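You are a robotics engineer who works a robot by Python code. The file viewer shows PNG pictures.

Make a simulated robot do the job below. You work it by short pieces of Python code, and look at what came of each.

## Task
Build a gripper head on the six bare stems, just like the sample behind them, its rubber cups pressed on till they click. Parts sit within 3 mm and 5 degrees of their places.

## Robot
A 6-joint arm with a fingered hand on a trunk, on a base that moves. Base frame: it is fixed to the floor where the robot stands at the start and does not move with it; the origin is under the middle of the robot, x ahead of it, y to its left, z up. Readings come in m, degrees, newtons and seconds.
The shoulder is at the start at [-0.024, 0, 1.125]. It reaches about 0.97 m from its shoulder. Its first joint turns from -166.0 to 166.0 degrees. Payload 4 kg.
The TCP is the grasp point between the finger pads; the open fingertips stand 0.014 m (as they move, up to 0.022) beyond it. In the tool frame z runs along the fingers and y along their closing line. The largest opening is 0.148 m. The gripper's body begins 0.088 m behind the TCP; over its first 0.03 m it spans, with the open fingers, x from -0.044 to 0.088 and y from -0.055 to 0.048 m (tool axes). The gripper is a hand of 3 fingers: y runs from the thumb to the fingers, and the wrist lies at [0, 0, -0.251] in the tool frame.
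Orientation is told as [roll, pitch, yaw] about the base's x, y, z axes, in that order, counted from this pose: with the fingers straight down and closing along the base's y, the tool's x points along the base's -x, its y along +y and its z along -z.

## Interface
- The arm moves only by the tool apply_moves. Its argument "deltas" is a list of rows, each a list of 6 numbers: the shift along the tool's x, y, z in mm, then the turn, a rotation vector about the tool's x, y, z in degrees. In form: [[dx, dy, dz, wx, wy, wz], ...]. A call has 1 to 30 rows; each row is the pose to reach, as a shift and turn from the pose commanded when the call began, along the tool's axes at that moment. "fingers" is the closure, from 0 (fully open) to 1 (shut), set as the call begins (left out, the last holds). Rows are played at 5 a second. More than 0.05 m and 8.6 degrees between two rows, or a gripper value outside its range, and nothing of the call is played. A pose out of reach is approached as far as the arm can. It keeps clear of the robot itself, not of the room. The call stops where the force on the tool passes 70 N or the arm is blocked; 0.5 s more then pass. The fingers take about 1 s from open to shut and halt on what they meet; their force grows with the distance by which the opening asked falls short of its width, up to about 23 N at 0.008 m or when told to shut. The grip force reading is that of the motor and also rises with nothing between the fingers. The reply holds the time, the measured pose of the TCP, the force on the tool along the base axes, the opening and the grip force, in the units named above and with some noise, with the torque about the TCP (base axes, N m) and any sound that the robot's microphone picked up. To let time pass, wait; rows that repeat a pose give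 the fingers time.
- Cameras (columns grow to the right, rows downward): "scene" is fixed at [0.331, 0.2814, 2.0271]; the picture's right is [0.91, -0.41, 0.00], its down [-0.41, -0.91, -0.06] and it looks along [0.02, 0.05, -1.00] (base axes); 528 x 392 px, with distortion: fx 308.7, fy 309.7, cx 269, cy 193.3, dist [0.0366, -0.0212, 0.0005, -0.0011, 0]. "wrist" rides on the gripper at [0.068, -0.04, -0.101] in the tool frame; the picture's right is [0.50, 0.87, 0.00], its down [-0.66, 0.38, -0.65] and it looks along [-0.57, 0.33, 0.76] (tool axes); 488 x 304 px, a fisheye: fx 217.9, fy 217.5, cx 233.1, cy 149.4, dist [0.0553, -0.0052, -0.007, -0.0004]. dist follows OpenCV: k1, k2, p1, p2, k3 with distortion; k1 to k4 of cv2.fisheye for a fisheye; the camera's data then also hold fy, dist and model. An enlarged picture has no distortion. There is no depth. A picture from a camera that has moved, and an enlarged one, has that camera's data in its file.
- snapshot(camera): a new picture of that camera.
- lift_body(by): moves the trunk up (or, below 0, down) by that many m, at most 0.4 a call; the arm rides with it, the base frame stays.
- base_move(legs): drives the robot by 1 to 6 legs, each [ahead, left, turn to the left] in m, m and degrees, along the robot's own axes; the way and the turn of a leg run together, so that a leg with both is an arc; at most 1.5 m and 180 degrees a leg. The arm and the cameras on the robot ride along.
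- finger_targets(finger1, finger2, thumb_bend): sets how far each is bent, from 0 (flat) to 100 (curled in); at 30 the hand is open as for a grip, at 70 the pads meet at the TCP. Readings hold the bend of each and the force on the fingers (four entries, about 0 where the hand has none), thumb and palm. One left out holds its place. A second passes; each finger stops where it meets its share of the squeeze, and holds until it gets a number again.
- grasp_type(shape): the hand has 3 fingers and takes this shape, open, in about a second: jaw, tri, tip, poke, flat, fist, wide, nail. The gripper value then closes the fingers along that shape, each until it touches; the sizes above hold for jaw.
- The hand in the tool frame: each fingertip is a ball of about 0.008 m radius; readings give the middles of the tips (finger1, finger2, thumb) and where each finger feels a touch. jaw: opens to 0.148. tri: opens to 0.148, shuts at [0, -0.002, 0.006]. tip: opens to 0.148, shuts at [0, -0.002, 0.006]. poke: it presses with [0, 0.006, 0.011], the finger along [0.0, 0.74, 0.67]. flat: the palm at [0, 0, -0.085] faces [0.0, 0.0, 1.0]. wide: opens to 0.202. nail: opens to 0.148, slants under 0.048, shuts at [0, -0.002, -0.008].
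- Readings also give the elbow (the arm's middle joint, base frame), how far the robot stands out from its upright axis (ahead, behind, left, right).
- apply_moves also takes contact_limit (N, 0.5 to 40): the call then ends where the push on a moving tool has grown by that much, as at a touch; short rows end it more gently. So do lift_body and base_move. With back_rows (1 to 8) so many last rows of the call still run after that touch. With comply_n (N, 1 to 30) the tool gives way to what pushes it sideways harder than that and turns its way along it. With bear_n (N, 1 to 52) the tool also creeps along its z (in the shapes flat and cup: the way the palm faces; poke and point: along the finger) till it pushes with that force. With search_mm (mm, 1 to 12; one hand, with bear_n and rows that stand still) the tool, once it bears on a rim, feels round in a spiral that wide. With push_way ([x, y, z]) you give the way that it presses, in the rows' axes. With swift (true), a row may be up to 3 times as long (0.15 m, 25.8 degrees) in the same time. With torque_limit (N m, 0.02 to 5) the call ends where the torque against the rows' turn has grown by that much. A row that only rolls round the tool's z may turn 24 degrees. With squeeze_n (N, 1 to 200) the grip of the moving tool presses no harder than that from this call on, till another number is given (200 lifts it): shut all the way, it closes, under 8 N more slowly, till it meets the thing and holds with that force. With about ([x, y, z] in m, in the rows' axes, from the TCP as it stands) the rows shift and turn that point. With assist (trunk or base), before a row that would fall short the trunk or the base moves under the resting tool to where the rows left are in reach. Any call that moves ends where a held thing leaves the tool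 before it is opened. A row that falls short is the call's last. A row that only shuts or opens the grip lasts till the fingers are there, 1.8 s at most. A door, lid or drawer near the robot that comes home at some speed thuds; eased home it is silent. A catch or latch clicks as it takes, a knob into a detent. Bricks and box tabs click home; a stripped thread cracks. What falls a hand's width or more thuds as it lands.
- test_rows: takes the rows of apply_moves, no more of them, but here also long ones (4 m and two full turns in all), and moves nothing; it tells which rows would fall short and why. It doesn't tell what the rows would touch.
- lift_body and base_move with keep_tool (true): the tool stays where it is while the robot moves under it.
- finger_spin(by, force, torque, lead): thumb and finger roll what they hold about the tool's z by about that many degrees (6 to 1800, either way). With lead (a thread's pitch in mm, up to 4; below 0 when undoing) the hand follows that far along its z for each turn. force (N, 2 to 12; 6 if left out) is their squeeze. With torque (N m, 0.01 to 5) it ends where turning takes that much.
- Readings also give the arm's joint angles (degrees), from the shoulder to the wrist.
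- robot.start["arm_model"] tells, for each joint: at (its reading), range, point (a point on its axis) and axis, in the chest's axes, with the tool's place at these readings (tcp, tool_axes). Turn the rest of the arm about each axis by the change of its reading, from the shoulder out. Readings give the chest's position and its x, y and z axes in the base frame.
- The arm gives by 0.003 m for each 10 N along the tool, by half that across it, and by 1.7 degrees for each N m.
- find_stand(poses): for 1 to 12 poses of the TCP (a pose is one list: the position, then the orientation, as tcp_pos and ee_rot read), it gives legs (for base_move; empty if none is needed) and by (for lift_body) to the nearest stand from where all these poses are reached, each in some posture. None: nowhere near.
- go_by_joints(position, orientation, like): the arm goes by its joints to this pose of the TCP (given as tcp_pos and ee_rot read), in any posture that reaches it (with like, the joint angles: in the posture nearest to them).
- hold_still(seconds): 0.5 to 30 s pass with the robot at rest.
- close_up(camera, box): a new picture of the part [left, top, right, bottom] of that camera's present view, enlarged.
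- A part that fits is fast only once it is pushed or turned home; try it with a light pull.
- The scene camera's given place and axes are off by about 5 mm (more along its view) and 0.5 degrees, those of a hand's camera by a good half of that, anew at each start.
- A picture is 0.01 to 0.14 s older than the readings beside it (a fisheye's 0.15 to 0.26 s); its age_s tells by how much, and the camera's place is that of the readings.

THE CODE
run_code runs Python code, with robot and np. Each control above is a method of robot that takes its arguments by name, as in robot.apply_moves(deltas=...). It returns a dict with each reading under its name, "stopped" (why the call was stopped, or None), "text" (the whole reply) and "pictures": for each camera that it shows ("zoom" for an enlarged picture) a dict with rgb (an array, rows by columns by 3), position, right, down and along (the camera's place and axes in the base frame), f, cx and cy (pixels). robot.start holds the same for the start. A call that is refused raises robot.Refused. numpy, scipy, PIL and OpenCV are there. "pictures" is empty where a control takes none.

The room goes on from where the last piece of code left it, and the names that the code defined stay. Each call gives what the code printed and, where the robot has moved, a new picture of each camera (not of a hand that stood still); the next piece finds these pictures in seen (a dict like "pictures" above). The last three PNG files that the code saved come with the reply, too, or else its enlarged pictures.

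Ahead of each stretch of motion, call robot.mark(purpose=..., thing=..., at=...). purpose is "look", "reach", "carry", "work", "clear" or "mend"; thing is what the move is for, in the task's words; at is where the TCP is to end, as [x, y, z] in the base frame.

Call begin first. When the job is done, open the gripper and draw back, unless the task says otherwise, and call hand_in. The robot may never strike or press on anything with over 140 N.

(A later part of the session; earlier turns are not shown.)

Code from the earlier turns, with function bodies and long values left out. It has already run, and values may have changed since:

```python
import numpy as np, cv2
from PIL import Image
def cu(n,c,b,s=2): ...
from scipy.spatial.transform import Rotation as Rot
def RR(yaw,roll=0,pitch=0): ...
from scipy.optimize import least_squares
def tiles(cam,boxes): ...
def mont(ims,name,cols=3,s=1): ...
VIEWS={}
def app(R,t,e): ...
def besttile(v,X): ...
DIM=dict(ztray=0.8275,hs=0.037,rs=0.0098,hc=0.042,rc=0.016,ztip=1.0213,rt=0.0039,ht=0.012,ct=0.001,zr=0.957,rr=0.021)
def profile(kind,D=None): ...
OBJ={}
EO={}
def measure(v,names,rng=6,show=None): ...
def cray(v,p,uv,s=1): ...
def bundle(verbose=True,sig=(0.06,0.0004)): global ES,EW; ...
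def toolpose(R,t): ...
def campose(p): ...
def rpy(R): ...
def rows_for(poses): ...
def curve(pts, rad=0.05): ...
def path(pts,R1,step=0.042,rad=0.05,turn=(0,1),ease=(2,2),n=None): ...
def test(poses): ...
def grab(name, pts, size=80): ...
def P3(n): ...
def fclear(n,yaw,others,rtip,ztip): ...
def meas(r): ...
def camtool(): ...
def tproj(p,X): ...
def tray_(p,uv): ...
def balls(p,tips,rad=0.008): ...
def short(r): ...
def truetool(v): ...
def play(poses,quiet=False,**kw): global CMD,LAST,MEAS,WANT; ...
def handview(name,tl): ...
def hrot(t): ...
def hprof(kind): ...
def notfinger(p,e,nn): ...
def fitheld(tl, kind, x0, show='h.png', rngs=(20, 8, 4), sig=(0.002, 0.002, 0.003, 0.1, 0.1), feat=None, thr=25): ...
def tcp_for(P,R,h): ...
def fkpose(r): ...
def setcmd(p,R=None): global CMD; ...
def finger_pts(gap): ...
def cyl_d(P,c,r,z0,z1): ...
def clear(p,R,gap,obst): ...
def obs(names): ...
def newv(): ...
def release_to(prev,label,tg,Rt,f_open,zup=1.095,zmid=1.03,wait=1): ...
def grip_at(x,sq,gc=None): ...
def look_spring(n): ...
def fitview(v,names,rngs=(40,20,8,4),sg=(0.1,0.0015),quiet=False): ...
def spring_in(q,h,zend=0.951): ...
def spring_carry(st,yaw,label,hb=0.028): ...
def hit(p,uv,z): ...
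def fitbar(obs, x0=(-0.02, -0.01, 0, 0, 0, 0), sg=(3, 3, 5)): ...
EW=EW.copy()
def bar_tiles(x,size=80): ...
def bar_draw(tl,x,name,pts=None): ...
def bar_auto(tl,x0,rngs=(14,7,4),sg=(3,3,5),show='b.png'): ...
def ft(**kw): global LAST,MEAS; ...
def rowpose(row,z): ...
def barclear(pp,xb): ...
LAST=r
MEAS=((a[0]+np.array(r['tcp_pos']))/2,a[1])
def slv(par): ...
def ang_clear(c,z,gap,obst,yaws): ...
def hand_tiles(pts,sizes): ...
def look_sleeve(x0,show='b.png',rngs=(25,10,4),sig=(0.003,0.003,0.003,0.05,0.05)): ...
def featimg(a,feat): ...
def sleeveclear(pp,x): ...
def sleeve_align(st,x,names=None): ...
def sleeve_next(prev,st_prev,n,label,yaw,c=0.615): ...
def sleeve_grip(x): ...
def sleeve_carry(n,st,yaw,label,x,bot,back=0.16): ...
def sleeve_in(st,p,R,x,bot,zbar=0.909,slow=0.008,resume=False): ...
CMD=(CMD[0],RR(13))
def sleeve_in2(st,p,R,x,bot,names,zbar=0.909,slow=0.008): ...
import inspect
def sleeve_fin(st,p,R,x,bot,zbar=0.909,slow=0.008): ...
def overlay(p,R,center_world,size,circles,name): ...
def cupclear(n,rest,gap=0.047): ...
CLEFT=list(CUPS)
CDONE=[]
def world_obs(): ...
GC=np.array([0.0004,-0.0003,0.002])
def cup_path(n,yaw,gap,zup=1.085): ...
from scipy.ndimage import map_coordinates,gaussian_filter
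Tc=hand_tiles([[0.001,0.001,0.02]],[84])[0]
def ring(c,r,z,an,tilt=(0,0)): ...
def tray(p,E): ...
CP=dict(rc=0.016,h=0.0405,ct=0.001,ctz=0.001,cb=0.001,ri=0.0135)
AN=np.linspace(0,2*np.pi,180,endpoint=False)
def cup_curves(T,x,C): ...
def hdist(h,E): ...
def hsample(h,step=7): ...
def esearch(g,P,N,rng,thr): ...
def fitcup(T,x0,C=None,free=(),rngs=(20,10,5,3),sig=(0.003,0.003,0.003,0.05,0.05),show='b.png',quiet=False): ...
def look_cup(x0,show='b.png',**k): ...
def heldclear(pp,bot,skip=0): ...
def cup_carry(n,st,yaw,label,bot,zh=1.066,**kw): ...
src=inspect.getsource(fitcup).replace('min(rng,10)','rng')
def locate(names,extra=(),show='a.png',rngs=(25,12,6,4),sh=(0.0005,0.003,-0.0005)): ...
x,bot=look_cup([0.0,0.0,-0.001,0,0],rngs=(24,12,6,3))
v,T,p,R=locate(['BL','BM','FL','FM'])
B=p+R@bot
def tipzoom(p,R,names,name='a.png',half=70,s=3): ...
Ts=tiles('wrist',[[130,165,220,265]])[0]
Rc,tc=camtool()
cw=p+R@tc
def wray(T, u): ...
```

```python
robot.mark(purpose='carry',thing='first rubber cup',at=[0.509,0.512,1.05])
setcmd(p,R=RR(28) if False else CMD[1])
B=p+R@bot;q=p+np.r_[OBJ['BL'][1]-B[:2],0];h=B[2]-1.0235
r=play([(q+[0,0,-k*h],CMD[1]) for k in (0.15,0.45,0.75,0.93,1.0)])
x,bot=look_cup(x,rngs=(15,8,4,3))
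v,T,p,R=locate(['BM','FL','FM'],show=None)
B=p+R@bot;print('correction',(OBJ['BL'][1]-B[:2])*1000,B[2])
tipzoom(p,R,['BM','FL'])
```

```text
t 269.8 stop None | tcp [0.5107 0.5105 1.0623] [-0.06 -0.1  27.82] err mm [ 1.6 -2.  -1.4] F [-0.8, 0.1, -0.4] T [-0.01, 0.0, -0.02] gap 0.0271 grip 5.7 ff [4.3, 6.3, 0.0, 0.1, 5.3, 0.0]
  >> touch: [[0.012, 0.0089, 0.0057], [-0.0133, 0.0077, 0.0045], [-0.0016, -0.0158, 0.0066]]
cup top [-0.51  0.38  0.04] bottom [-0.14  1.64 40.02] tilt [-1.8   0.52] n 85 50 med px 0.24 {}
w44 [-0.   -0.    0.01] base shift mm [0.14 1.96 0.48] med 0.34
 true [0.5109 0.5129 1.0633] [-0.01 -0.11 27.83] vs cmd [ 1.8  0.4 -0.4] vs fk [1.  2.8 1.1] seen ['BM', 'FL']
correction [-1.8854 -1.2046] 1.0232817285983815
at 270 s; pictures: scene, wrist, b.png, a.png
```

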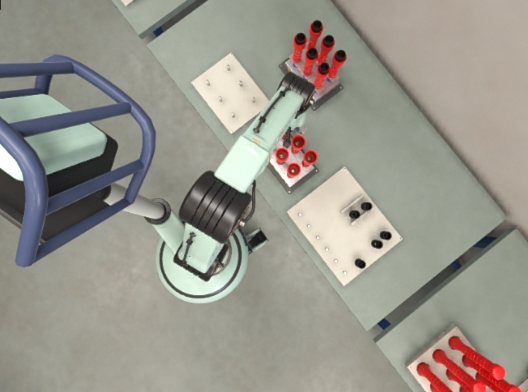

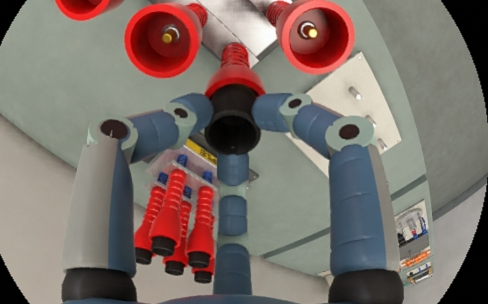

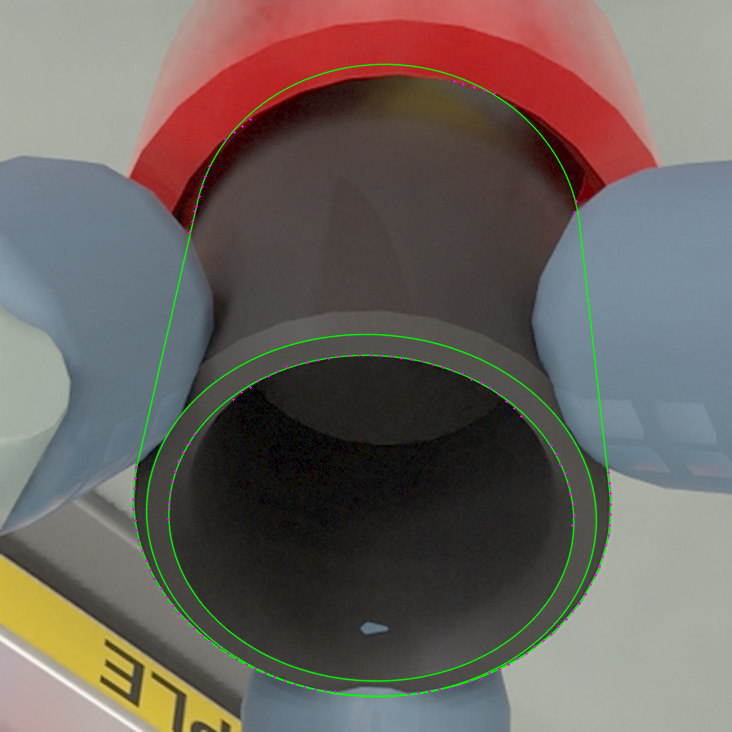

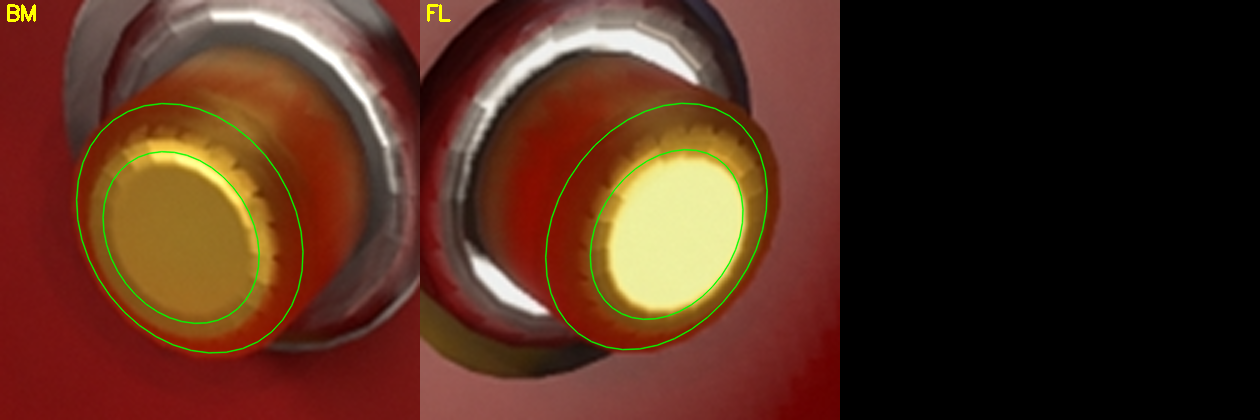

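```python
setcmd(p);q=p+[-0.0017,-0.0007,0]
r=play([(q+[0,0,-k],CMD[1]) for k in (0.001,0.003,0.005,0.008,0.011,0.014)],contact_limit=6)
x,bot=look_cup(x,rngs=(15,8,4,3))
v,T,p,R=locate(['BM','FL'],show=None)
B=p+R@bot;Tp=p+R@x[:3];print('bottom off',(B[:2]-OBJ['BL'][1])*1000,B[2],'top off',(Tp[:2]-OBJ['BL'][1])*1000,Tp[2])
```

```text
t 271.1 stop stopped in row 4: the force on the tool changed by as much as was asked; the commanded pose now lies on the row's line, as far along as the tool got | tcp [0.5084 0.5111 1.0615] [-0.07 -0.13 27.78] err mm [-0.7 -1.2 12.2] F [-0.3, -0.8, 0.6] T [-0.03, 0.03, 0.0] gap 0.0272 grip 8.2 ff [6.2, 8.6, 0.0, 0.0, 7.9, 0.0]
  >> touch: [[0.0118, 0.0093, 0.0053], [-0.0144, 0.0083, 0.0055], [-0.0025, -0.0158, 0.0065]] / stopped in row 4: the force on the tool changed by as much as was asked; the commanded pose now lies on the row's line, as far along as the tool got
cup top [-0.95  0.94 -0.27] bottom [-0.1   0.94 39.72] tilt [0.01 1.2 ] n 82 51 med px 0.22 {}
w45 [-0.01 -0.    0.  ] base shift mm [1.4  1.71 0.34] med 0.34
 true [0.5094 0.5131 1.0623] [-0.04 -0.06 27.75] vs cmd [1.  2.1 0.8] vs fk [0.3 2.8 0.2] seen ['BM', 'FL']
bottom off [0.6858 0.7247] 1.0225629528711655 top off [1.373  1.1288] 1.062555008624611
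at 271 s; pictures: scene, wrist, b.png
```

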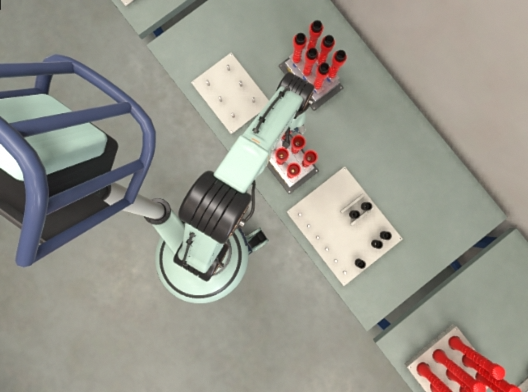

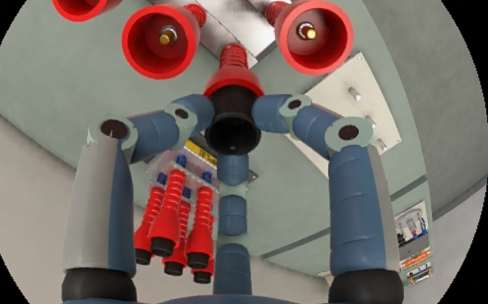

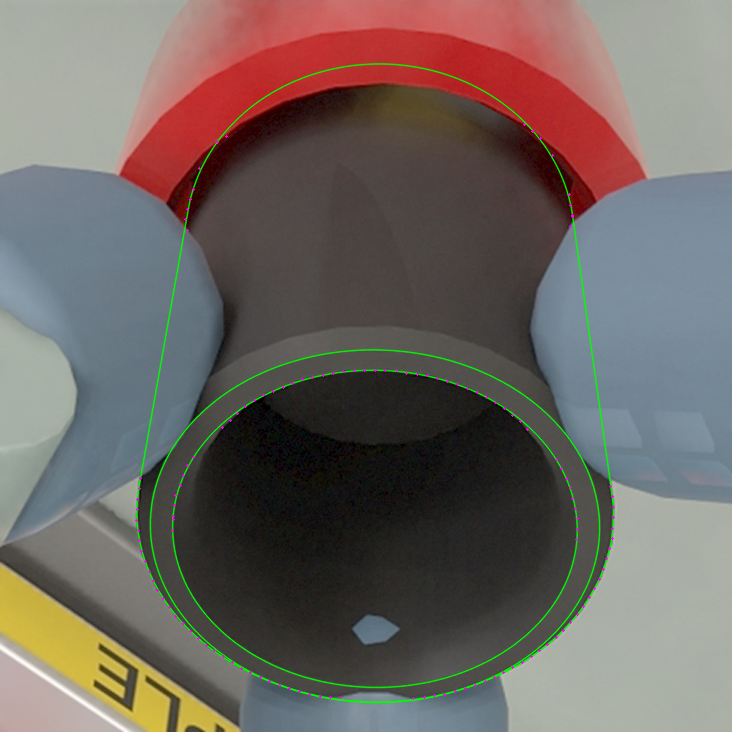

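```python
from scipy.spatial import ConvexHull
def fitcup(T,x0,C=None,rngs=(20,10,5,3),sig=(0.003,0.003,0.003,0.08,0.08),show='b.png',quiet=False,inbowl=False):
    C=dict(C or CP);a=T['rgb'].astype(float);g=gaussian_filter(np.log(a.max(2)+12),0.9);g2=gaussian_filter(np.log(a.mean(2)+8),1.8);z=np.array(x0,float);z0=z.copy();sg=np.array(sig)
    def floor(x): return ConvexHull(tproj(T,np.stack([C['ri']*np.cos(AN),C['ri']*np.sin(AN),-C.get('df',0.030)+0*AN],1)@hrot(x[3:]).T+x[:3]))
    for it,rng in enumerate(rngs):
        h,hi,ho=cup_curves(T,z,C);P,N=hsample(h)
        if inbowl: k=P[:,1]>ho.points[:,1].mean()-25;P,N=P[k],N[k]
        E1=esearch(g,P,N,rng,0.06);P,N=hsample(hi);k=N[:,1]<0.1;E2=esearch(g,P[k],N[k],rng,0.035);fs=max(0.6,rng/5)
        E3=np.zeros((0,2))
        if it>0:
            P,N=hsample(floor(z),4);k=(N[:,1]>0.3)&(hdist(hi,P)<-10);E3=esearch(g2,P[k],-N[k],max(rng,5)+(6 if it==1 else 0),0.012)
        def f(z):
            h,hi,ho=cup_curves(T,z,C)
            r=np.r_[hdist(h,E1),hdist(hi,E2),hdist(floor(z),E3) if len(E3) else []]/fs
            return np.r_[np.sign(r)*np.sqrt(np.log1p(r*r))*0.5,(z-z0)/sg]
        s=least_squares(f,z+1e-7,x_scale=np.r_[[0.001]*3,0.02,0.02]);z=s.x
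    x=z;bot=x[:3]+hrot(x[3:])@np.array([0,0,-C['h']]);h,hi,ho=cup_curves(T,x,C)
    if not quiet: print('cup top',(x[:3]*1000).round(2),'bottom',(bot*1000).round(2),'tilt',np.degrees(x[3:]).round(2),'n',len(E1),len(E2),len(E3),'med px',np.median(np.abs(np.r_[hdist(h,E1),hdist(hi,E2)])).round(2),'floor res',np.median(hdist(floor(x),E3)).round(2) if len(E3) else None)
    if show:
        im=cv2.resize((255*(T['rgb']/255.)**0.5).astype(np.uint8),None,fx=1.5,fy=1.5,interpolation=cv2.INTER_CUBIC)
        for hh in (h,hi,floor(x)): cv2.polylines(im,[np.round(((hh.points[hh.vertices]+.5)*1.5-.5)*16).astype(np.int32)],True,(0,255,0),1,cv2.LINE_AA,4)
        for e in np.r_[E1,E2,E3]: cv2.circle(im,tuple(np.round((e+.5)*1.5-.5).astype(int)),1,(255,0,255),-1)
        Image.fromarray(im).save(show)
    return x,bot,C
_=fitcup(Tc,[0.001,0.001,0.002,0,0],show=None);_=fitcup(Tc,[0.001,0.001,0.002,0,0],show=None,inbowl=True)
x,bot=look_cup(x,rngs=(15,8,4,3),inbowl=True)
B=p+R@bot;Tp=p+R@x[:3];print('bottom off',(B[:2]-OBJ['BL'][1])*1000,B[2],'top off',(Tp[:2]-OBJ['BL'][1])*1000,Tp[2])
tipzoom(p,R,['BM','FL'])
Zc=cu('c','scene',[315,205,375,250],1)
```

```text
cup top [0.86 0.95 1.89] bottom [ 0.87  1.01 41.89] tilt [-0.08  0.02] n 170 51 42 med px 0.13 floor res 0.08
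cup top [0.81 0.98 1.97] bottom [ 0.78  1.05 41.97] tilt [-0.1  -0.05] n 67 51 42 med px 0.13 floor res -0.05
cup top [-1.    0.97 -0.2 ] bottom [-0.22  1.02 39.79] tilt [-0.06  1.12] n 61 51 38 med px 0.18 floor res 0.05
bottom off [0.7503 0.8463] 1.0224891579072966 top off [1.4059 1.1757] 1.062482428564255
at 271 s; pictures: b.png, a.png, c.png
```

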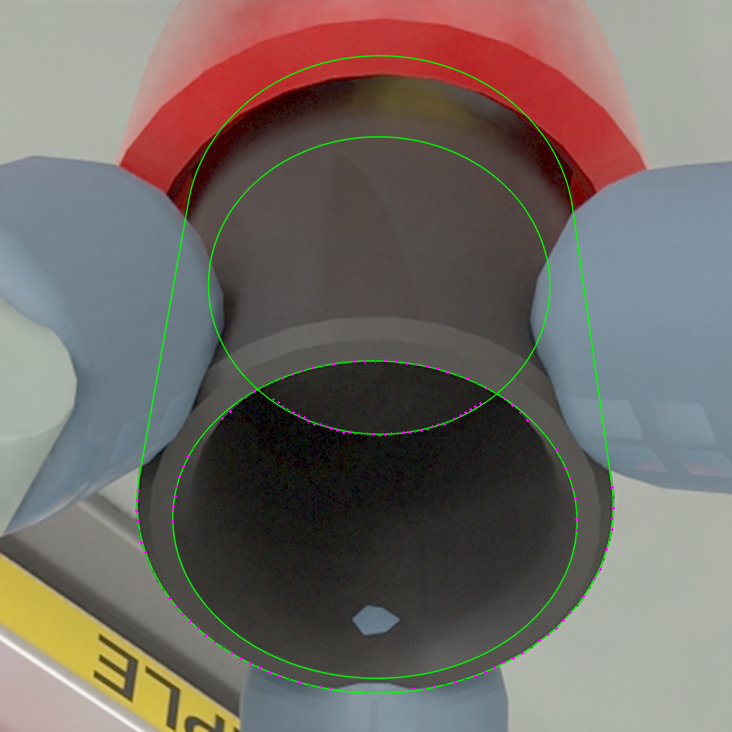

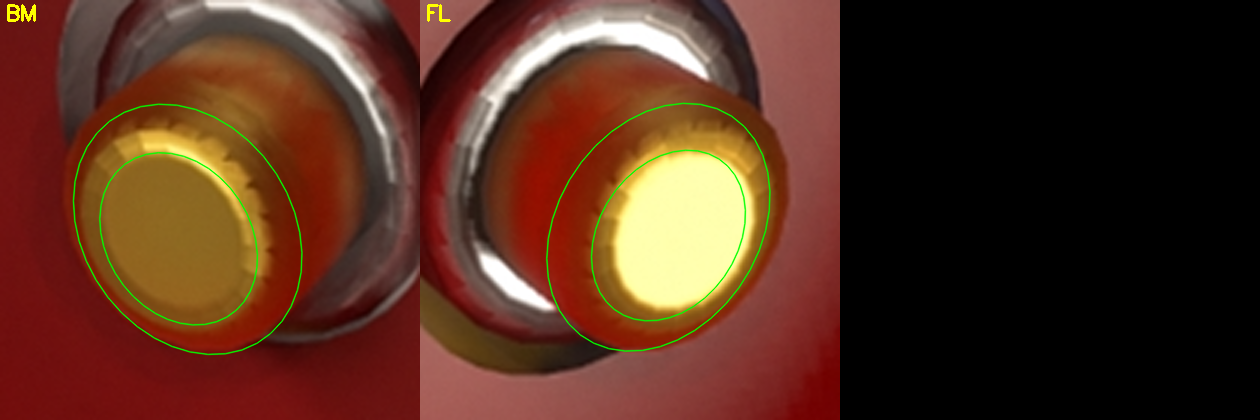

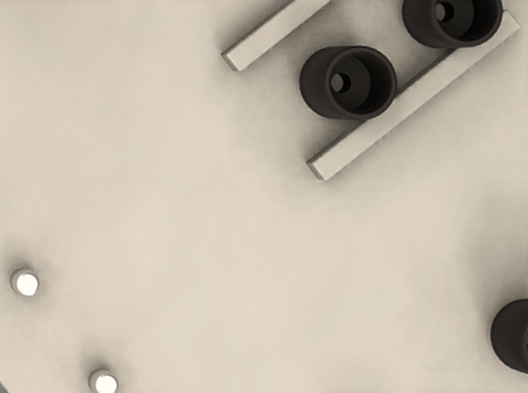

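```python
def flat_center(t,u,r0):
    a=cv2.GaussianBlur(t['rgb'],(0,0),0.8).astype(float);H,W=a.shape[:2];yy,xx=np.mgrid[:H,:W]
    best=None
    # seed: most uniform brass-coloured spot near the prediction
    G=a[...,1];k=max(3,int(r0*0.8))|1;m1=cv2.blur(G,(k,k));sd=np.sqrt(np.maximum(cv2.blur(G*G,(k,k))-m1*m1,0))
    ok=(np.hypot(xx-u[0],yy-u[1])<r0*2.2)&(a[...,1]-a[...,2]>35)&(a[...,1]>0.62*a[...,0])&(cv2.erode(((a[...,1]-a[...,2]>35)&(a[...,1]>0.62*a[...,0])).astype(np.uint8),np.ones((k,k),np.uint8))>0)
    if ok.sum()<5: return None
    s=np.where(ok,sd/m1,9);j=np.unravel_index(s.argmin(),s.shape);c=a[j[0]-2:j[0]+3,j[1]-2:j[1]+3].mean((0,1))
    tol=0.075*c[1] if c[1]<215 else 0.14*c[1]
    m=(np.abs(a[...,1]-c[1])<tol)&(np.abs(a[...,0]-c[0])<tol*1.4)&(np.abs(a[...,2]-c[2])<max(12,0.35*c[2]))
    m=cv2.morphologyEx(m.astype(np.uint8),cv2.MORPH_OPEN,cv2.getStructuringElement(cv2.MORPH_ELLIPSE,(k,k)));n_,lab=cv2.connectedComponents(m)
    if lab[j]==0: return None
    mk=lab==lab[j];return np.array([xx[mk].mean(),yy[mk].mean()]),np.sqrt(mk.sum()/np.pi)/r0,mk
def fine(names,p0=None,show='a.png',sr=0.06):
    s=robot.snapshot(camera='wrist');pm,Rm=toolpose(*campose(s['pictures']['wrist']));pf,Rf=fkpose(LAST)
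    R0=Rot.from_matrix([Rm,Rf,MEAS[1]]).mean().as_matrix();p0=(pm+pf)/2+[0.0006,0.0022,0] if p0 is None else p0
    Rc,tc=camtool();O=[];ims=[]
    for n in names:
        c=np.r_[OBJ[n][1],DIM['ztip']];X=R0.T@(c-p0)
        try: t=hand_tiles([X],[60])[0]
        except Exception as e: continue
        cam=np.array([t['right'],t['down'],t['along']]).T;Mt=Rm.T@cam
        def pr(X,t=t,Mt=Mt): d=(X-tc)@Mt;return np.array([t['cx']+t['f']*d[0]/d[2],t['cy']+t['f']*d[1]/d[2]])
        u=pr(X);d=(X-tc)@Mt
        if not(15<u[0]<473 and 15<u[1]<473): continue
        an=np.linspace(0,2*np.pi,24,endpoint=False);r0=np.sqrt(ConvexHull([pr(X+0.0022*np.array([np.cos(a),np.sin(a),0])) for a in an]).volume/np.pi)
        f=flat_center(t,u,r0)
        if f is None: continue
        a,b=np.clip(np.round(f[0]-50).astype(int),0,388);im=t['rgb'].copy();im[f[2]&~(cv2.erode(f[2].astype(np.uint8),np.ones((3,3),np.uint8))>0)]=(0,255,0);im=cv2.resize(im[b:b+100,a:a+100],None,fx=2,fy=2);cv2.putText(im,'%s %.2f'%(n,f[1]),(3,15),0,0.5,(255,255,255),1);ims.append(im)
        if 0.85<f[1]<1.25: O.append((n,c,f[0],pr,d[2]/t['f']))
    def res(e):
        R=Rot.from_rotvec(e[3:]).as_matrix()@R0;p=p0+e[:3]
        return np.r_[np.concatenate([(pr(R.T@(c-p))-u)*s/0.00012 for n,c,u,pr,s in O]) if O else [],e[:3]/[0.002,0.002,0.001],e[3:]/np.radians(sr)]
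    s=least_squares(res,np.zeros(6)+1e-7,x_scale=0.001);e=s.x;R=Rot.from_rotvec(e[3:]).as_matrix()@R0;p=p0+e[:3]
    print(' fine',p,rpy(R).round(2),'vs cmd',((p-CMD[0])*1000).round(1),'vs readings',((p-(pm+pf)/2)*1000).round(1),[o[0] for o in O],'res mm',(s.fun[:-6]*0.12).round(2))
    if show and ims: mont(ims,show,6)
    return p,R
p,R=fine(['BM','FL','FM','BR'])
B=p+R@bot;Tp=p+R@x[:3];print('bottom off',(B[:2]-OBJ['BL'][1])*1000,B[2],'top off',(Tp[:2]-OBJ['BL'][1])*1000,Tp[2])
```

```text
fine [0.5094 0.5135 1.0615] [-0.1  -0.16 27.87] vs cmd [ 0.9  2.4 -0. ] vs readings [ 0.8  2.6 -0.5] ['BM', 'FL'] res mm [ 0.02  0.19 -0.02 -0.19]
bottom off [0.8139 1.1813] 1.0217076775998308 top off [1.3914 1.512 ] 1.0617021409545064
at 271 s; pictures: a.png
```

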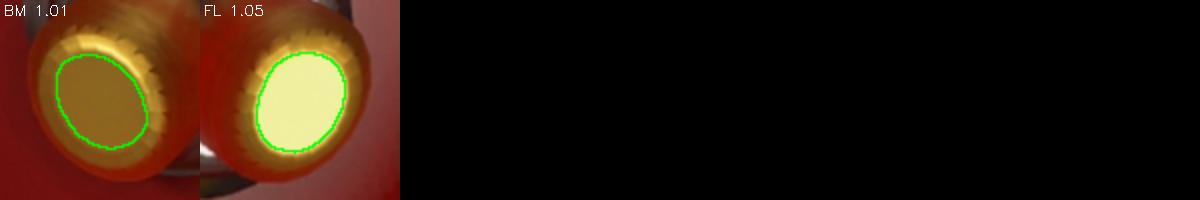

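```python
robot.mark(purpose='work',thing='first rubber cup',at=[0.508,0.512,1.05])
setcmd(p);q=p+[-0.0008,-0.0012,0]
r=play([(q+[0,0,-k],CMD[1]) for k in (-0.0005,0.0,0.002,0.004,0.006,0.008,0.010,0.012)],contact_limit=6)
def status(st,names,x):
    x,bot=look_cup(x,rngs=(20,10,4,3),inbowl=True);p,R=fine(names)
    B=p+R@bot;Tp=p+R@x[:3];print(' bottom off',((B[:2]-OBJ[st][1])*1000).round(2),B[2].round(4),'top off',((Tp[:2]-OBJ[st][1])*1000).round(2),Tp[2].round(4))
    return p,R,x,bot
p,R,x,bot=status('BL',['BM','FL'],x)
```

```text
t 273.2 stop None | tcp [0.507  0.5097 1.0505] [-0.09 -0.26 27.76] err mm [-1.6 -2.6  1. ] F [2.1, 0.5, 5.0] T [0.02, 0.0, 0.01] gap 0.0272 grip 8.1 ff [6.3, 9.8, 0.0, 0.1, 7.1, 0.0]
  >> touch: [[0.0121, 0.0091, 0.0048], [-0.013, 0.0086, 0.0059], [-0.0013, -0.0148, 0.0059]] / heard: snap
cup top [-0.63  1.06 -0.7 ] bottom [-0.57  1.16 39.3 ] tilt [-0.14  0.08] n 65 54 40 med px 0.17 floor res -0.08
 fine [0.5081 0.5123 1.0505] [-0.11 -0.23 27.82] vs cmd [-0.4  0.   1. ] vs readings [ 1.1  3.1 -0.2] ['BM', 'FL'] res mm [ 0.02  0.21 -0.02 -0.21]
 bottom off [-0.13  0.28] 1.0112 top off [-0.22  0.22] 1.0512
at 273 s; pictures: scene, wrist, b.png, a.png
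```

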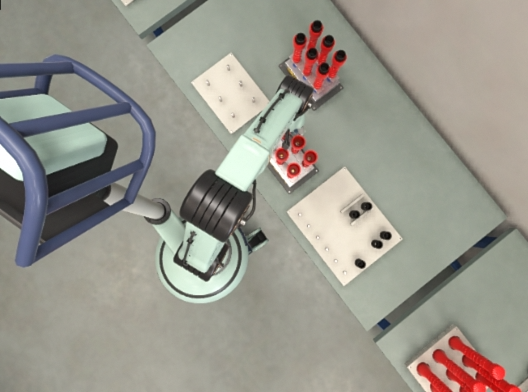

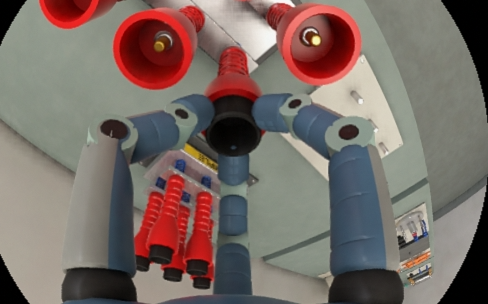

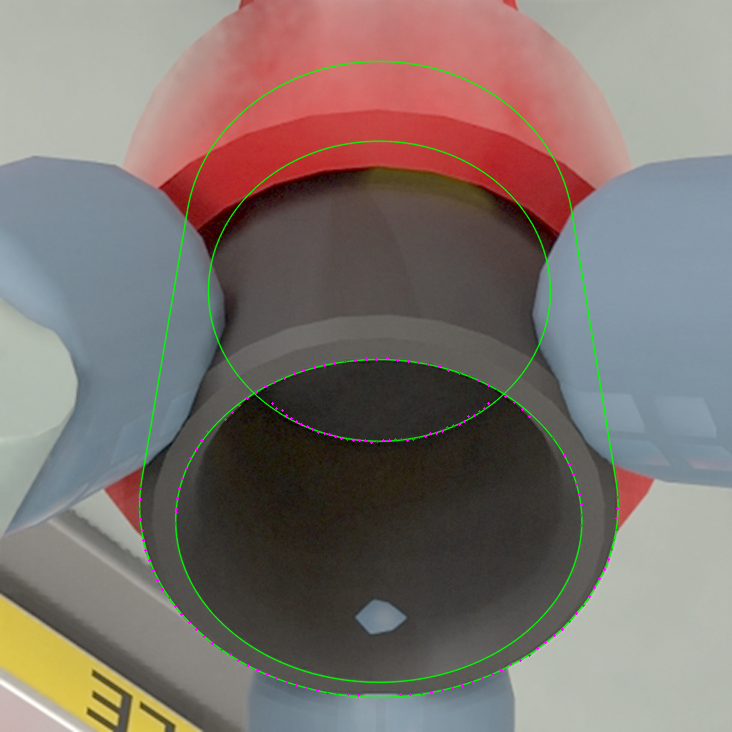

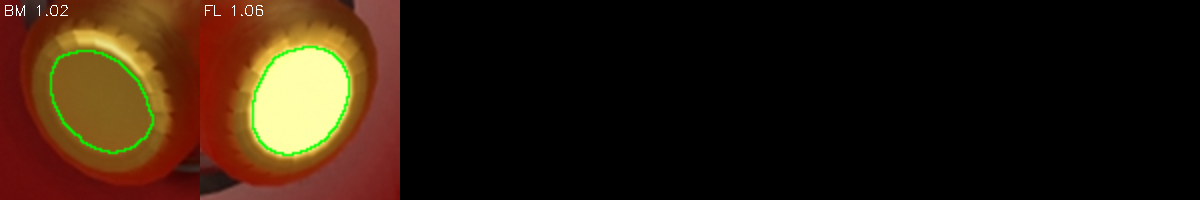

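```python
q=CMD[0].copy()
r=play([(q+[0,0,k],CMD[1]) for k in (0.0015,0.003,0.003)])
p,R,x,bot=status('BL',['BM','FL'],x)
```

```text
t 274.0 stop None | tcp [0.5069 0.5095 1.0509] [-0.1  -0.19 27.76] err mm [-1.7 -2.8 -1.6] F [1.6, 1.6, 1.5] T [0.05, -0.06, 0.01] gap 0.0267 grip 8.3 ff [5.7, 9.6, 0.0, 0.0, 6.4, 0.1]
  >> touch: [[0.0117, 0.0088, 0.0046], [-0.0127, 0.0089, 0.0061], [-0.0021, -0.0149, 0.0061]]
cup top [-0.82  1.15 -0.23] bottom [-0.85  1.26 39.77] tilt [-0.15 -0.05] n 63 54 40 med px 0.2 floor res -0.11
 fine [0.508  0.5121 1.051 ] [-0.12 -0.18 27.85] vs cmd [-0.6 -0.2 -1.5] vs readings [ 1.   3.  -0.2] ['BM', 'FL'] res mm [ 0.02  0.2  -0.02 -0.2 ]
 bottom off [-0.09  0.32] 1.0112 top off [-0.22  0.23] 1.0512
at 274 s; pictures: scene, wrist, b.png, a.png
```

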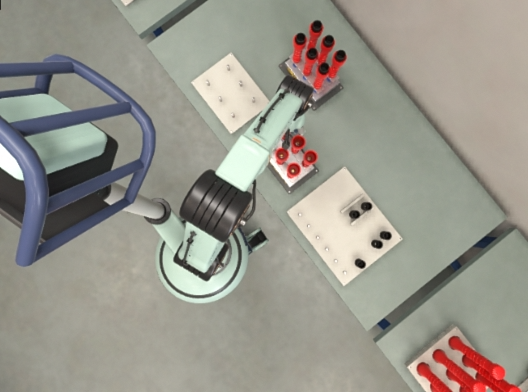

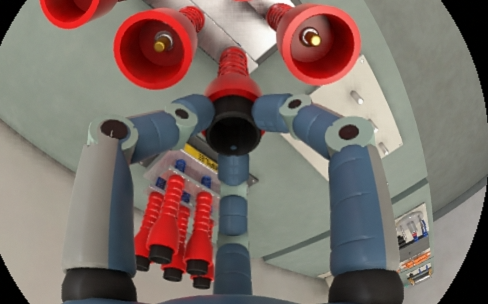

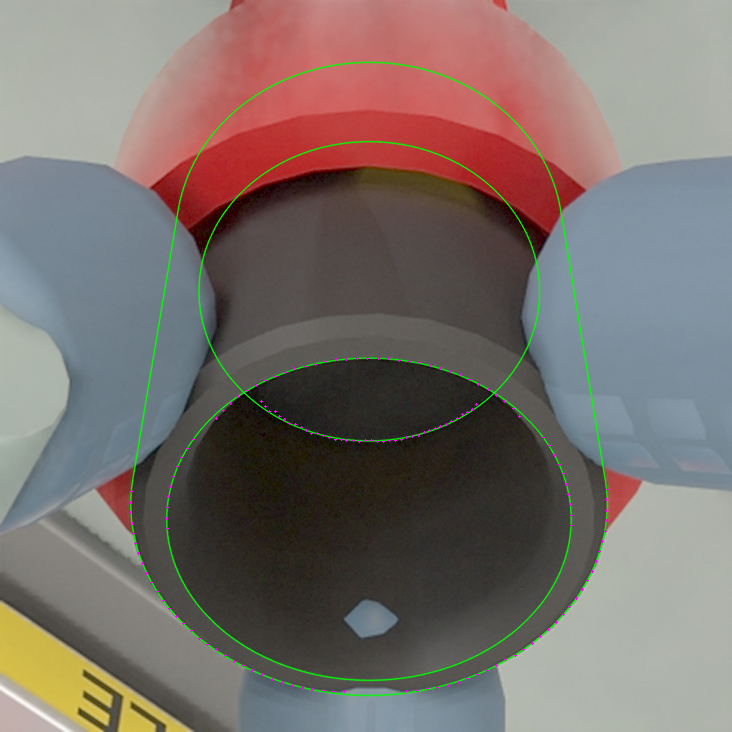

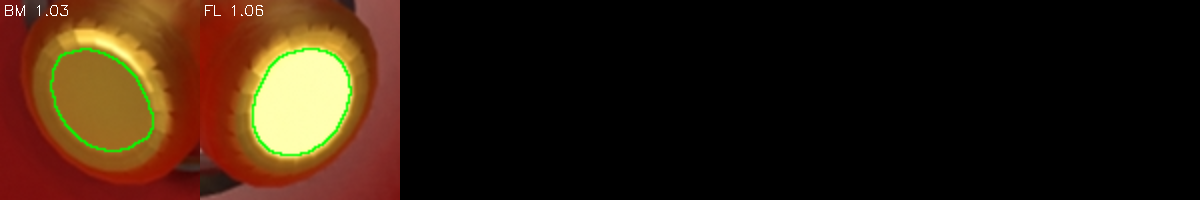

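```python
q=CMD[0].copy()
r=play([(q+[0,0,k],CMD[1]) for k in (0.0015,0.003,0.003,0.003)])
p,R,x,bot=status('BL',['BM','FL'],x)
```

```text
t 275.1 stop None | tcp [0.5076 0.5096 1.0523] [-0.15 -0.15 27.78] err mm [-1.  -2.7 -3.2] F [2.0, 1.7, -5.8] T [0.03, -0.05, 0.02] gap 0.0259 grip 8.0 ff [4.7, 8.1, 0.0, 0.1, 5.6, 0.0]
  >> mean force: [1.68, 0.1, -6.52] / touch: [[0.0113, 0.0089, 0.0048], [-0.0142, 0.0093, 0.0054], [-0.0019, -0.015, 0.0059]]
cup top [-0.84  0.85  0.65] bottom [-0.88  0.91 40.65] tilt [-0.09 -0.05] n 60 51 41 med px 0.2 floor res -0.12
 fine [0.5077 0.5123 1.0521] [-0.16 -0.14 27.86] vs cmd [-0.8  0.  -3.4] vs readings [ 0.6  2.9 -0.4] ['BM', 'FL'] res mm [ 0.02  0.18 -0.02 -0.19]
 bottom off [-0.18  0.19] 1.0114 top off [-0.32  0.17] 1.0514
at 275 s; pictures: scene, wrist, b.png, a.png
```

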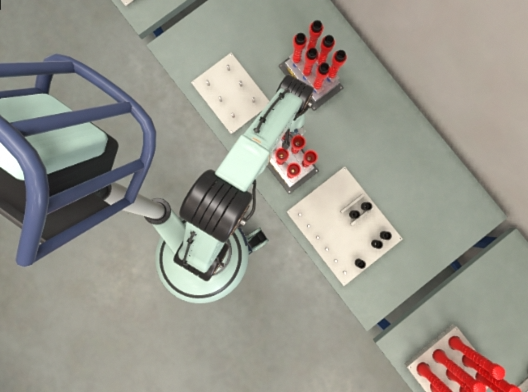

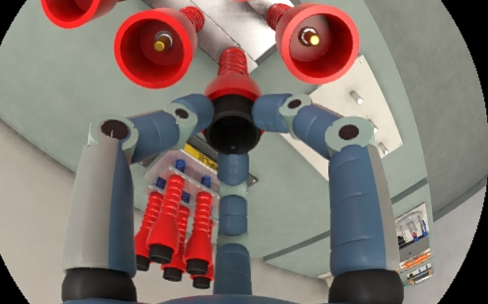

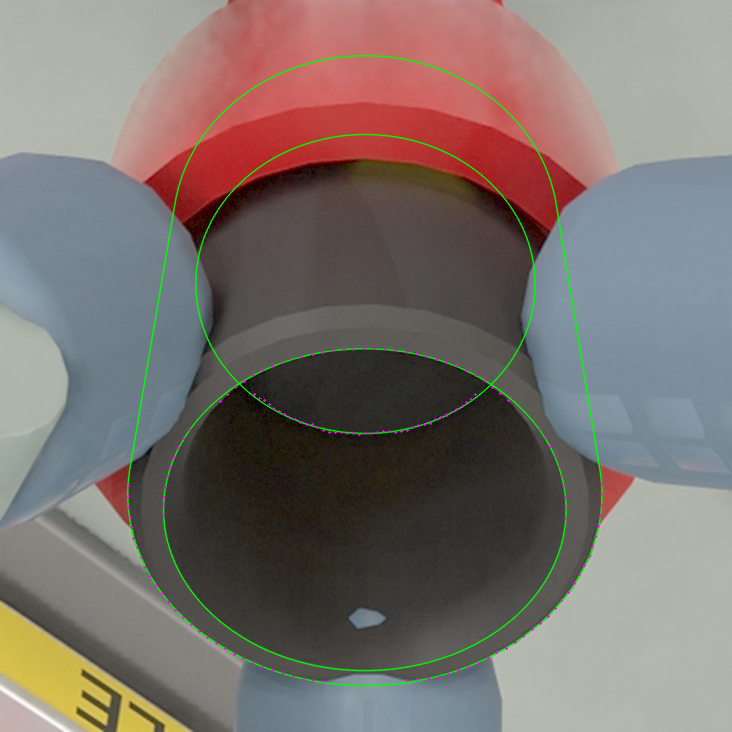

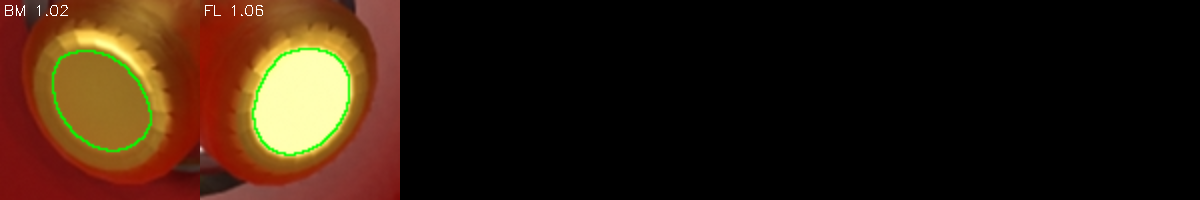

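```python
def cup_next(prev,st_prev,n,label,yaw,c=0.71):
    CDONE.append(st_prev);pp,tg=cup_path(n,yaw,0.044,zup=1.10)
    robot.mark(purpose='clear',thing=prev,at=[float(CMD[0][0]),float(CMD[0][1]),1.10])
    play([CMD],fingers=c)
    robot.mark(purpose='reach',thing=label,at=[float(v) for v in tg])
    r=play(pp)
    return look_cup(np.r_[GC,0,0],rngs=(45,25,10,5,3),sig=(0.004,0.004,0.004,0.01,0.01))
x,bot=cup_next('first rubber cup','BL','c1','second rubber cup',30)
```

```text
[7, 26, 39, 48, 47, 50, 67, 93, 115, 130, 141, 111, 80, 46, 19, 6, 6]
t 276.5 stop None | tcp [0.5076 0.5096 1.0524] [-0.14 -0.16 27.77] err mm [-1.  -2.6 -3.1] F [0.4, -0.6, -0.8] T [-0.01, 0.02, 0.0] gap 0.0422 grip 0.0 ff [0.0, 0.0, 0.1, 0.0, 0.0, 0.0]
  >> mean force: [0.16, -0.05, -0.8]
t 280.2 stop None | tcp [0.6333 0.1416 0.8675] [ 0.28 -0.16 30.39] err mm [ 0.4 -2.1 -2.7] F [-0.3, -0.7, 0.1] T [0.02, 0.03, 0.0] gap 0.0426 grip 0.0 ff [0.1, 0.0, 0.0, 0.1, 0.0, 0.0]
cup top [ 0.7   0.02 -0.74] bottom [ 0.66 -0.21 39.26] tilt [ 0.32 -0.06] n 156 52 40 med px 0.18 floor res 0.44
at 280 s; pictures: scene, wrist, b.png
```

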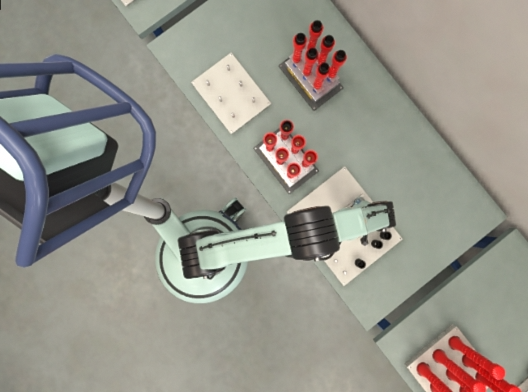

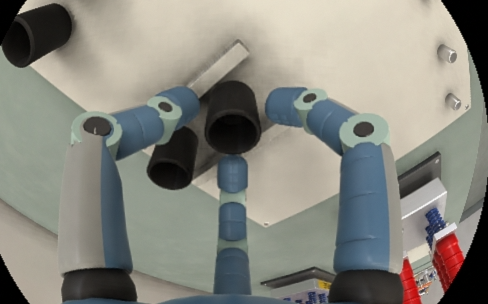

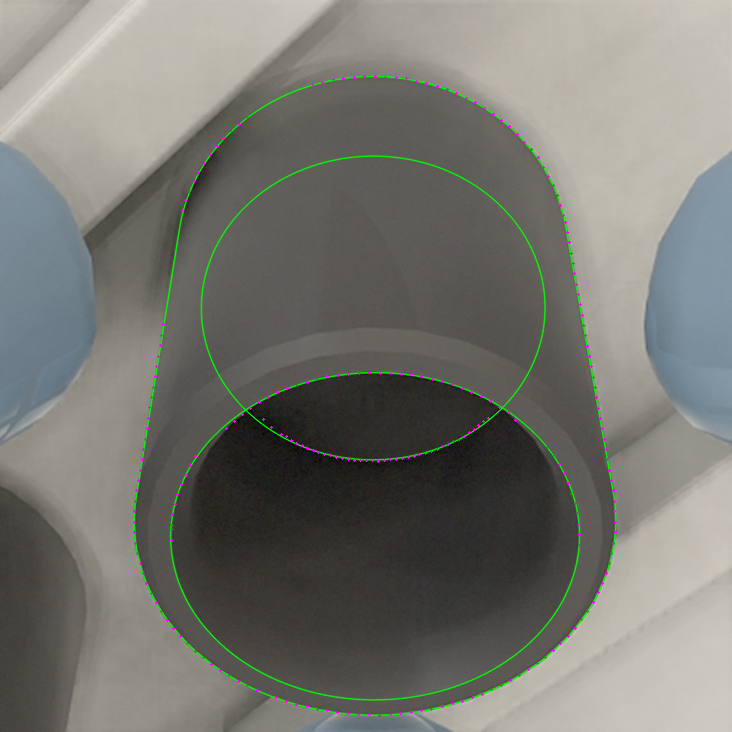

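```python
def cup_grip(x):
    d=x[:3]-[0.0,0.0,0.0019]
    if np.linalg.norm(d[:2])>0.002 or abs(d[2])>0.0012:
        play([(CMD[0]+CMD[1]@d,CMD[1])],quiet=True)
    r=play([CMD],fingers=1.0,squeeze_n=7.9)
    return look_cup([-0.0002,0,0.0008,0,0],rngs=(30,15,6,3))
x,bot=cup_grip(x)
```

```text
t 281.8 stop None | tcp [0.6329 0.1408 0.8712] [ 0.27 -0.21 30.39] err mm [ 0.5 -2.6 -1.7] F [-0.2, 0.2, 0.4] T [0.03, -0.03, 0.02] gap 0.0254 grip 7.8 ff [7.4, 6.8, 0.1, 0.0, 6.6, 0.0]
  >> mean force: [-0.07, 0.3, 0.15] / touch: [[0.0145, 0.0071, 0.0058], [-0.0121, 0.0093, 0.0061], [0.0006, -0.0152, 0.0061]]
cup top [1.26 0.07 0.09] bottom [ 0.89  0.41 40.09] tilt [-0.49 -0.54] n 113 53 44 med px 0.19 floor res -0.19
at 282 s; pictures: scene, wrist, b.png
```

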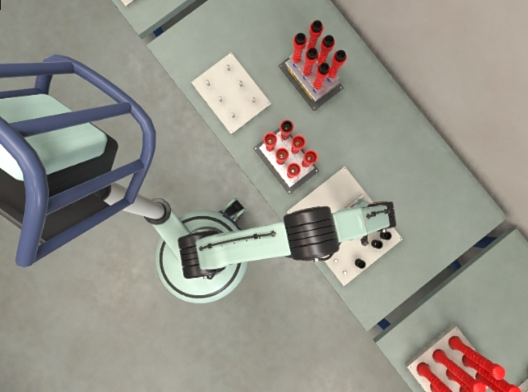

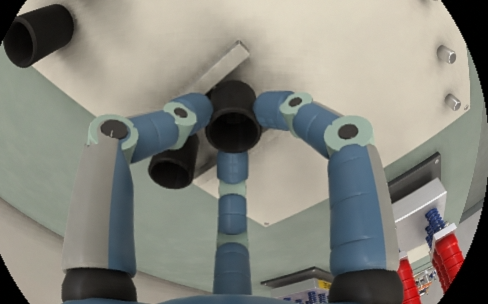

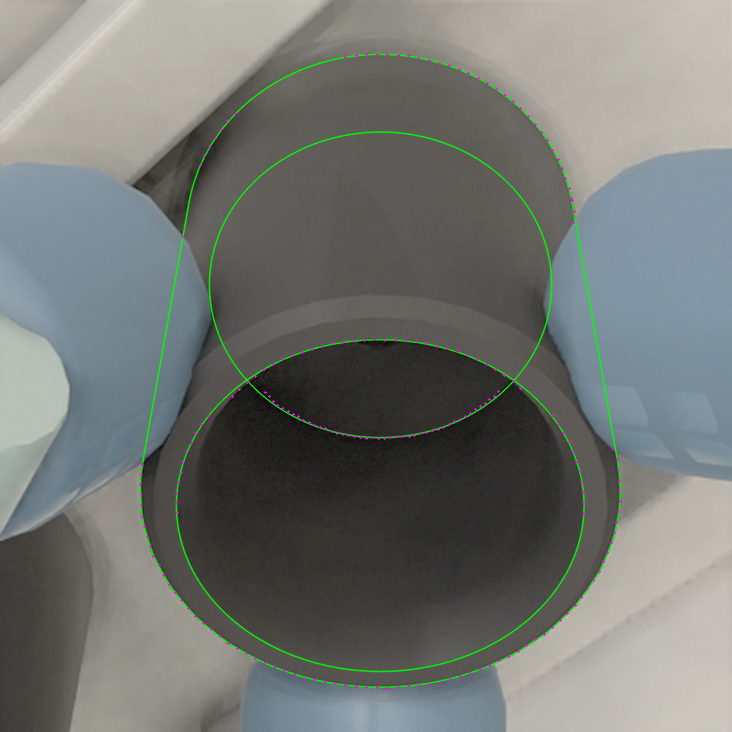

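```python
def cup_carry(n,st,yaw,label,bot,zh=1.042,**kw):
    if n in CLEFT: CLEFT.remove(n)
    setcmd([CMD[0][0],CMD[0][1],MEAS[0][2]-0.0003])
    Rt=RR(yaw);tg=tcp_for([*OBJ[st][1],zh],Rt,bot)
    a=CMD[0];u=np.r_[tg[:2]-a[:2],0];L=np.linalg.norm(u);u/=L;zt=1.078+bot[2]
    back=0.07+max(0,(OBJ[st][1]-OBJ['FR'][1])@u[:2],(OBJ[st][1]-OBJ['BR'][1])@u[:2])
    pts=[[*a[:2],a[2]+0.07],np.r_[tg[:2],zt]-u*back,[*tg[:2],zt],tg]
    pp=path(pts,Rt,rad=0.05,turn=(0.15,0.9),ease=(3,3.5),step=0.038);cl=heldclear(pp,bot);print(cl)
    t=robot.test_rows(deltas=rows_for(pp))['text']
    assert t.startswith('every row') and min(cl[2:-3])>9 and min(cl)>3,t
    robot.mark(purpose='carry',thing=label,at=[float(tg[0]),float(tg[1]),1.063])
    return play(pp,**kw)
def status(st,names,x,inbowl=True):
    x,bot=look_cup(x,rngs=(24,12,5,3),inbowl=inbowl);p,R=fine(names)
    B=p+R@bot;Tp=p+R@x[:3];print(' bottom off',((B[:2]-OBJ[st][1])*1000).round(2),B[2].round(4),'top off',((Tp[:2]-OBJ[st][1])*1000).round(2),Tp[2].round(4))
    return p,R,x,bot
r=cup_carry('c1','FL',29,'second rubber cup',bot)
p,R,x,bot=status('FL',['FM','BM','FR','BR'],x,False)
```

```text
[21, 25, 38, 67, 99, 127, 107, 88, 73, 53, 43, 42, 42, 42, 41, 30, 14, 6]
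t 285.7 stop None | tcp [0.4408 0.4953 1.0846] [ 0.02 -0.06 29.33] err mm [-2.  -2.7  2.5] F [-0.2, -0.3, -0.1] T [0.01, -0.01, -0.01] gap 0.026 grip 7.9 ff [8.6, 6.8, 0.0, 0.1, 7.5, 0.0]
  >> touch: [[0.0155, 0.0067, 0.0063], [-0.0124, 0.0083, 0.0052], [0.001, -0.0145, 0.0061]]
cup top [ 1.69  0.55 -0.73] bottom [ 0.28  0.83 39.24] tilt [-0.4  -2.03] n 122 54 45 med px 0.26 floor res -0.14
code130:9: RuntimeWarning: invalid value encountered in divide
  s=np.where(ok,sd/m1,9);j=np.unravel_index(s.argmin(),s.shape);c=a[j[0]-2:j[0]+3,j[1]-2:j[1]+3].mean((0,1))
 fine [0.4419 0.4978 1.089 ] [ 0.   -0.05 29.32] vs cmd [-1.  -0.2  6.9] vs readings [1.6 2.4 4.5] ['FM', 'BM', 'BR'] res mm [ 0.02 -0.11  0.07  0.1  -0.09  0.06]
 bottom off [-0.63  0.5 ] 1.0497 top off [-1.76 -0.46] 1.0897
at 286 s; pictures: scene, wrist, b.png, a.png
```

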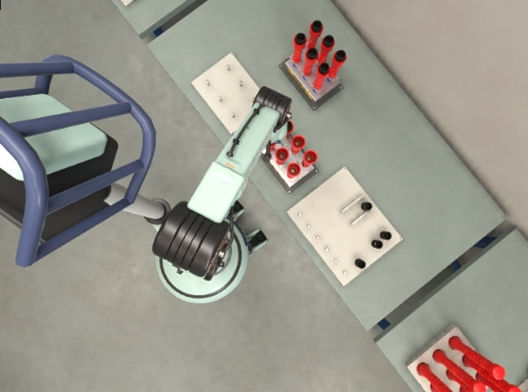

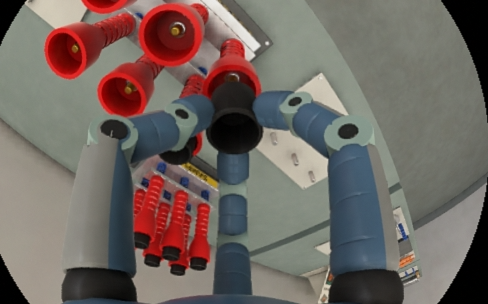

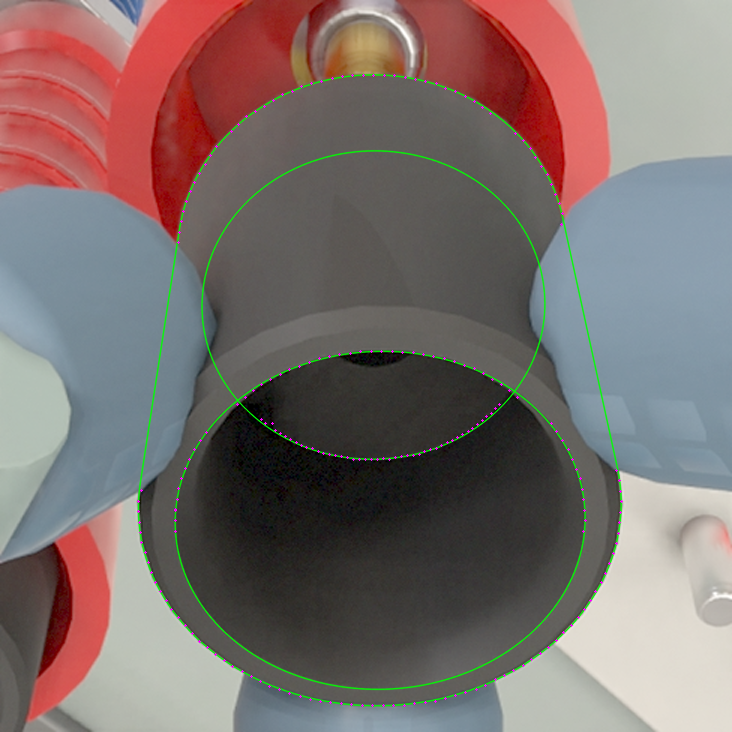

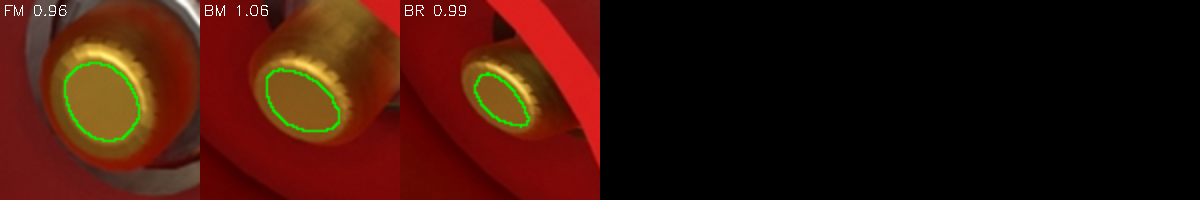

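```python
s=robot.snapshot(camera='wrist');print({k:v for k,v in s['pictures']['wrist'].items() if k!='rgb'},[k for k in s.keys()])
p,R,x,bot=status('FL',['FM','BM','FR','BR'],x,False)
print(LAST['text'])
```

```text
{'position': array([0.4002, 0.4278, 1.1856]), 'right': array([-0.8595,  0.5112,  0.0005]), 'down': array([0.3866, 0.6495, 0.6548]), 'along': array([ 0.3344,  0.563 , -0.7557]), 'f': 217.9, 'cx': 233.1, 'cy': 149.4, 'fy': 217.5, 'dist': array([ 0.0553, -0.0052, -0.007 , -0.0004]), 'model': 'fisheye', 'age_s': 0.197} ['stopped', 'text', 'taken', 'pictures']
cup top [ 1.7   0.54 -0.75] bottom [ 0.28  0.83 39.23] tilt [-0.41 -2.03] n 120 55 44 med px 0.26 floor res -0.48
 fine [0.4419 0.4978 1.089 ] [ 0.   -0.05 29.33] vs cmd [-1.  -0.2  6.9] vs readings [1.6 2.4 4.4] ['FM', 'BM', 'BR'] res mm [ 0.01 -0.12  0.08  0.1  -0.1   0.07]
 bottom off [-0.64  0.49] 1.0497 top off [-1.76 -0.48] 1.0897
time_s: 285.7
tcp_pos: [0.4416, 0.4952, 1.0846]
ee_rot: [0.0, -0.1, 29.4]
ft_force: [-0.2, -0.3, -0.1]
wrist_torque: [0.01, -0.01, -0.01]
finger_gap: 0.026
grip_force: 7.9
shape: jaw
bend: [63.0, 64.0, 63.0]
finger forces: [8.6, 6.8, 0.0, 0.1, 7.5, 0.0]
fingertips: [[0.0191, 0.0097, 0.0067], [-0.0173, 0.0101, 0.0058], [0.0, -0.0202, 0.0057]]
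touch: [[0.0155, 0.0067, 0.0063], [-0.0124, 0.0083, 0.0052], [0.001, -0.0145, 0.0061]]
joint angles: [-24.8, 1.2, 0.0, 114.8, -3.7, 57.1, -79.3]
elbow: [0.201, 0.2968, 1.4912]
joints allow a turn about the tool's z of: [250.0, -90.0]
trunk travel left (down, up): [-0.275, 0.042]
robot x, y, heading: [0.1411, 0.2604, 13.4]
stands out: [0.402, 0.278, 0.355, 0.26]
chest position: [0.0878, 0.2506, 1.1299]
chest axes: [[0.9645, 0.2286, -0.1323], [-0.2306, 0.973, 0.0], [0.1288, 0.0305, 0.9912]]
at 286 s; pictures: b.png, a.png
```

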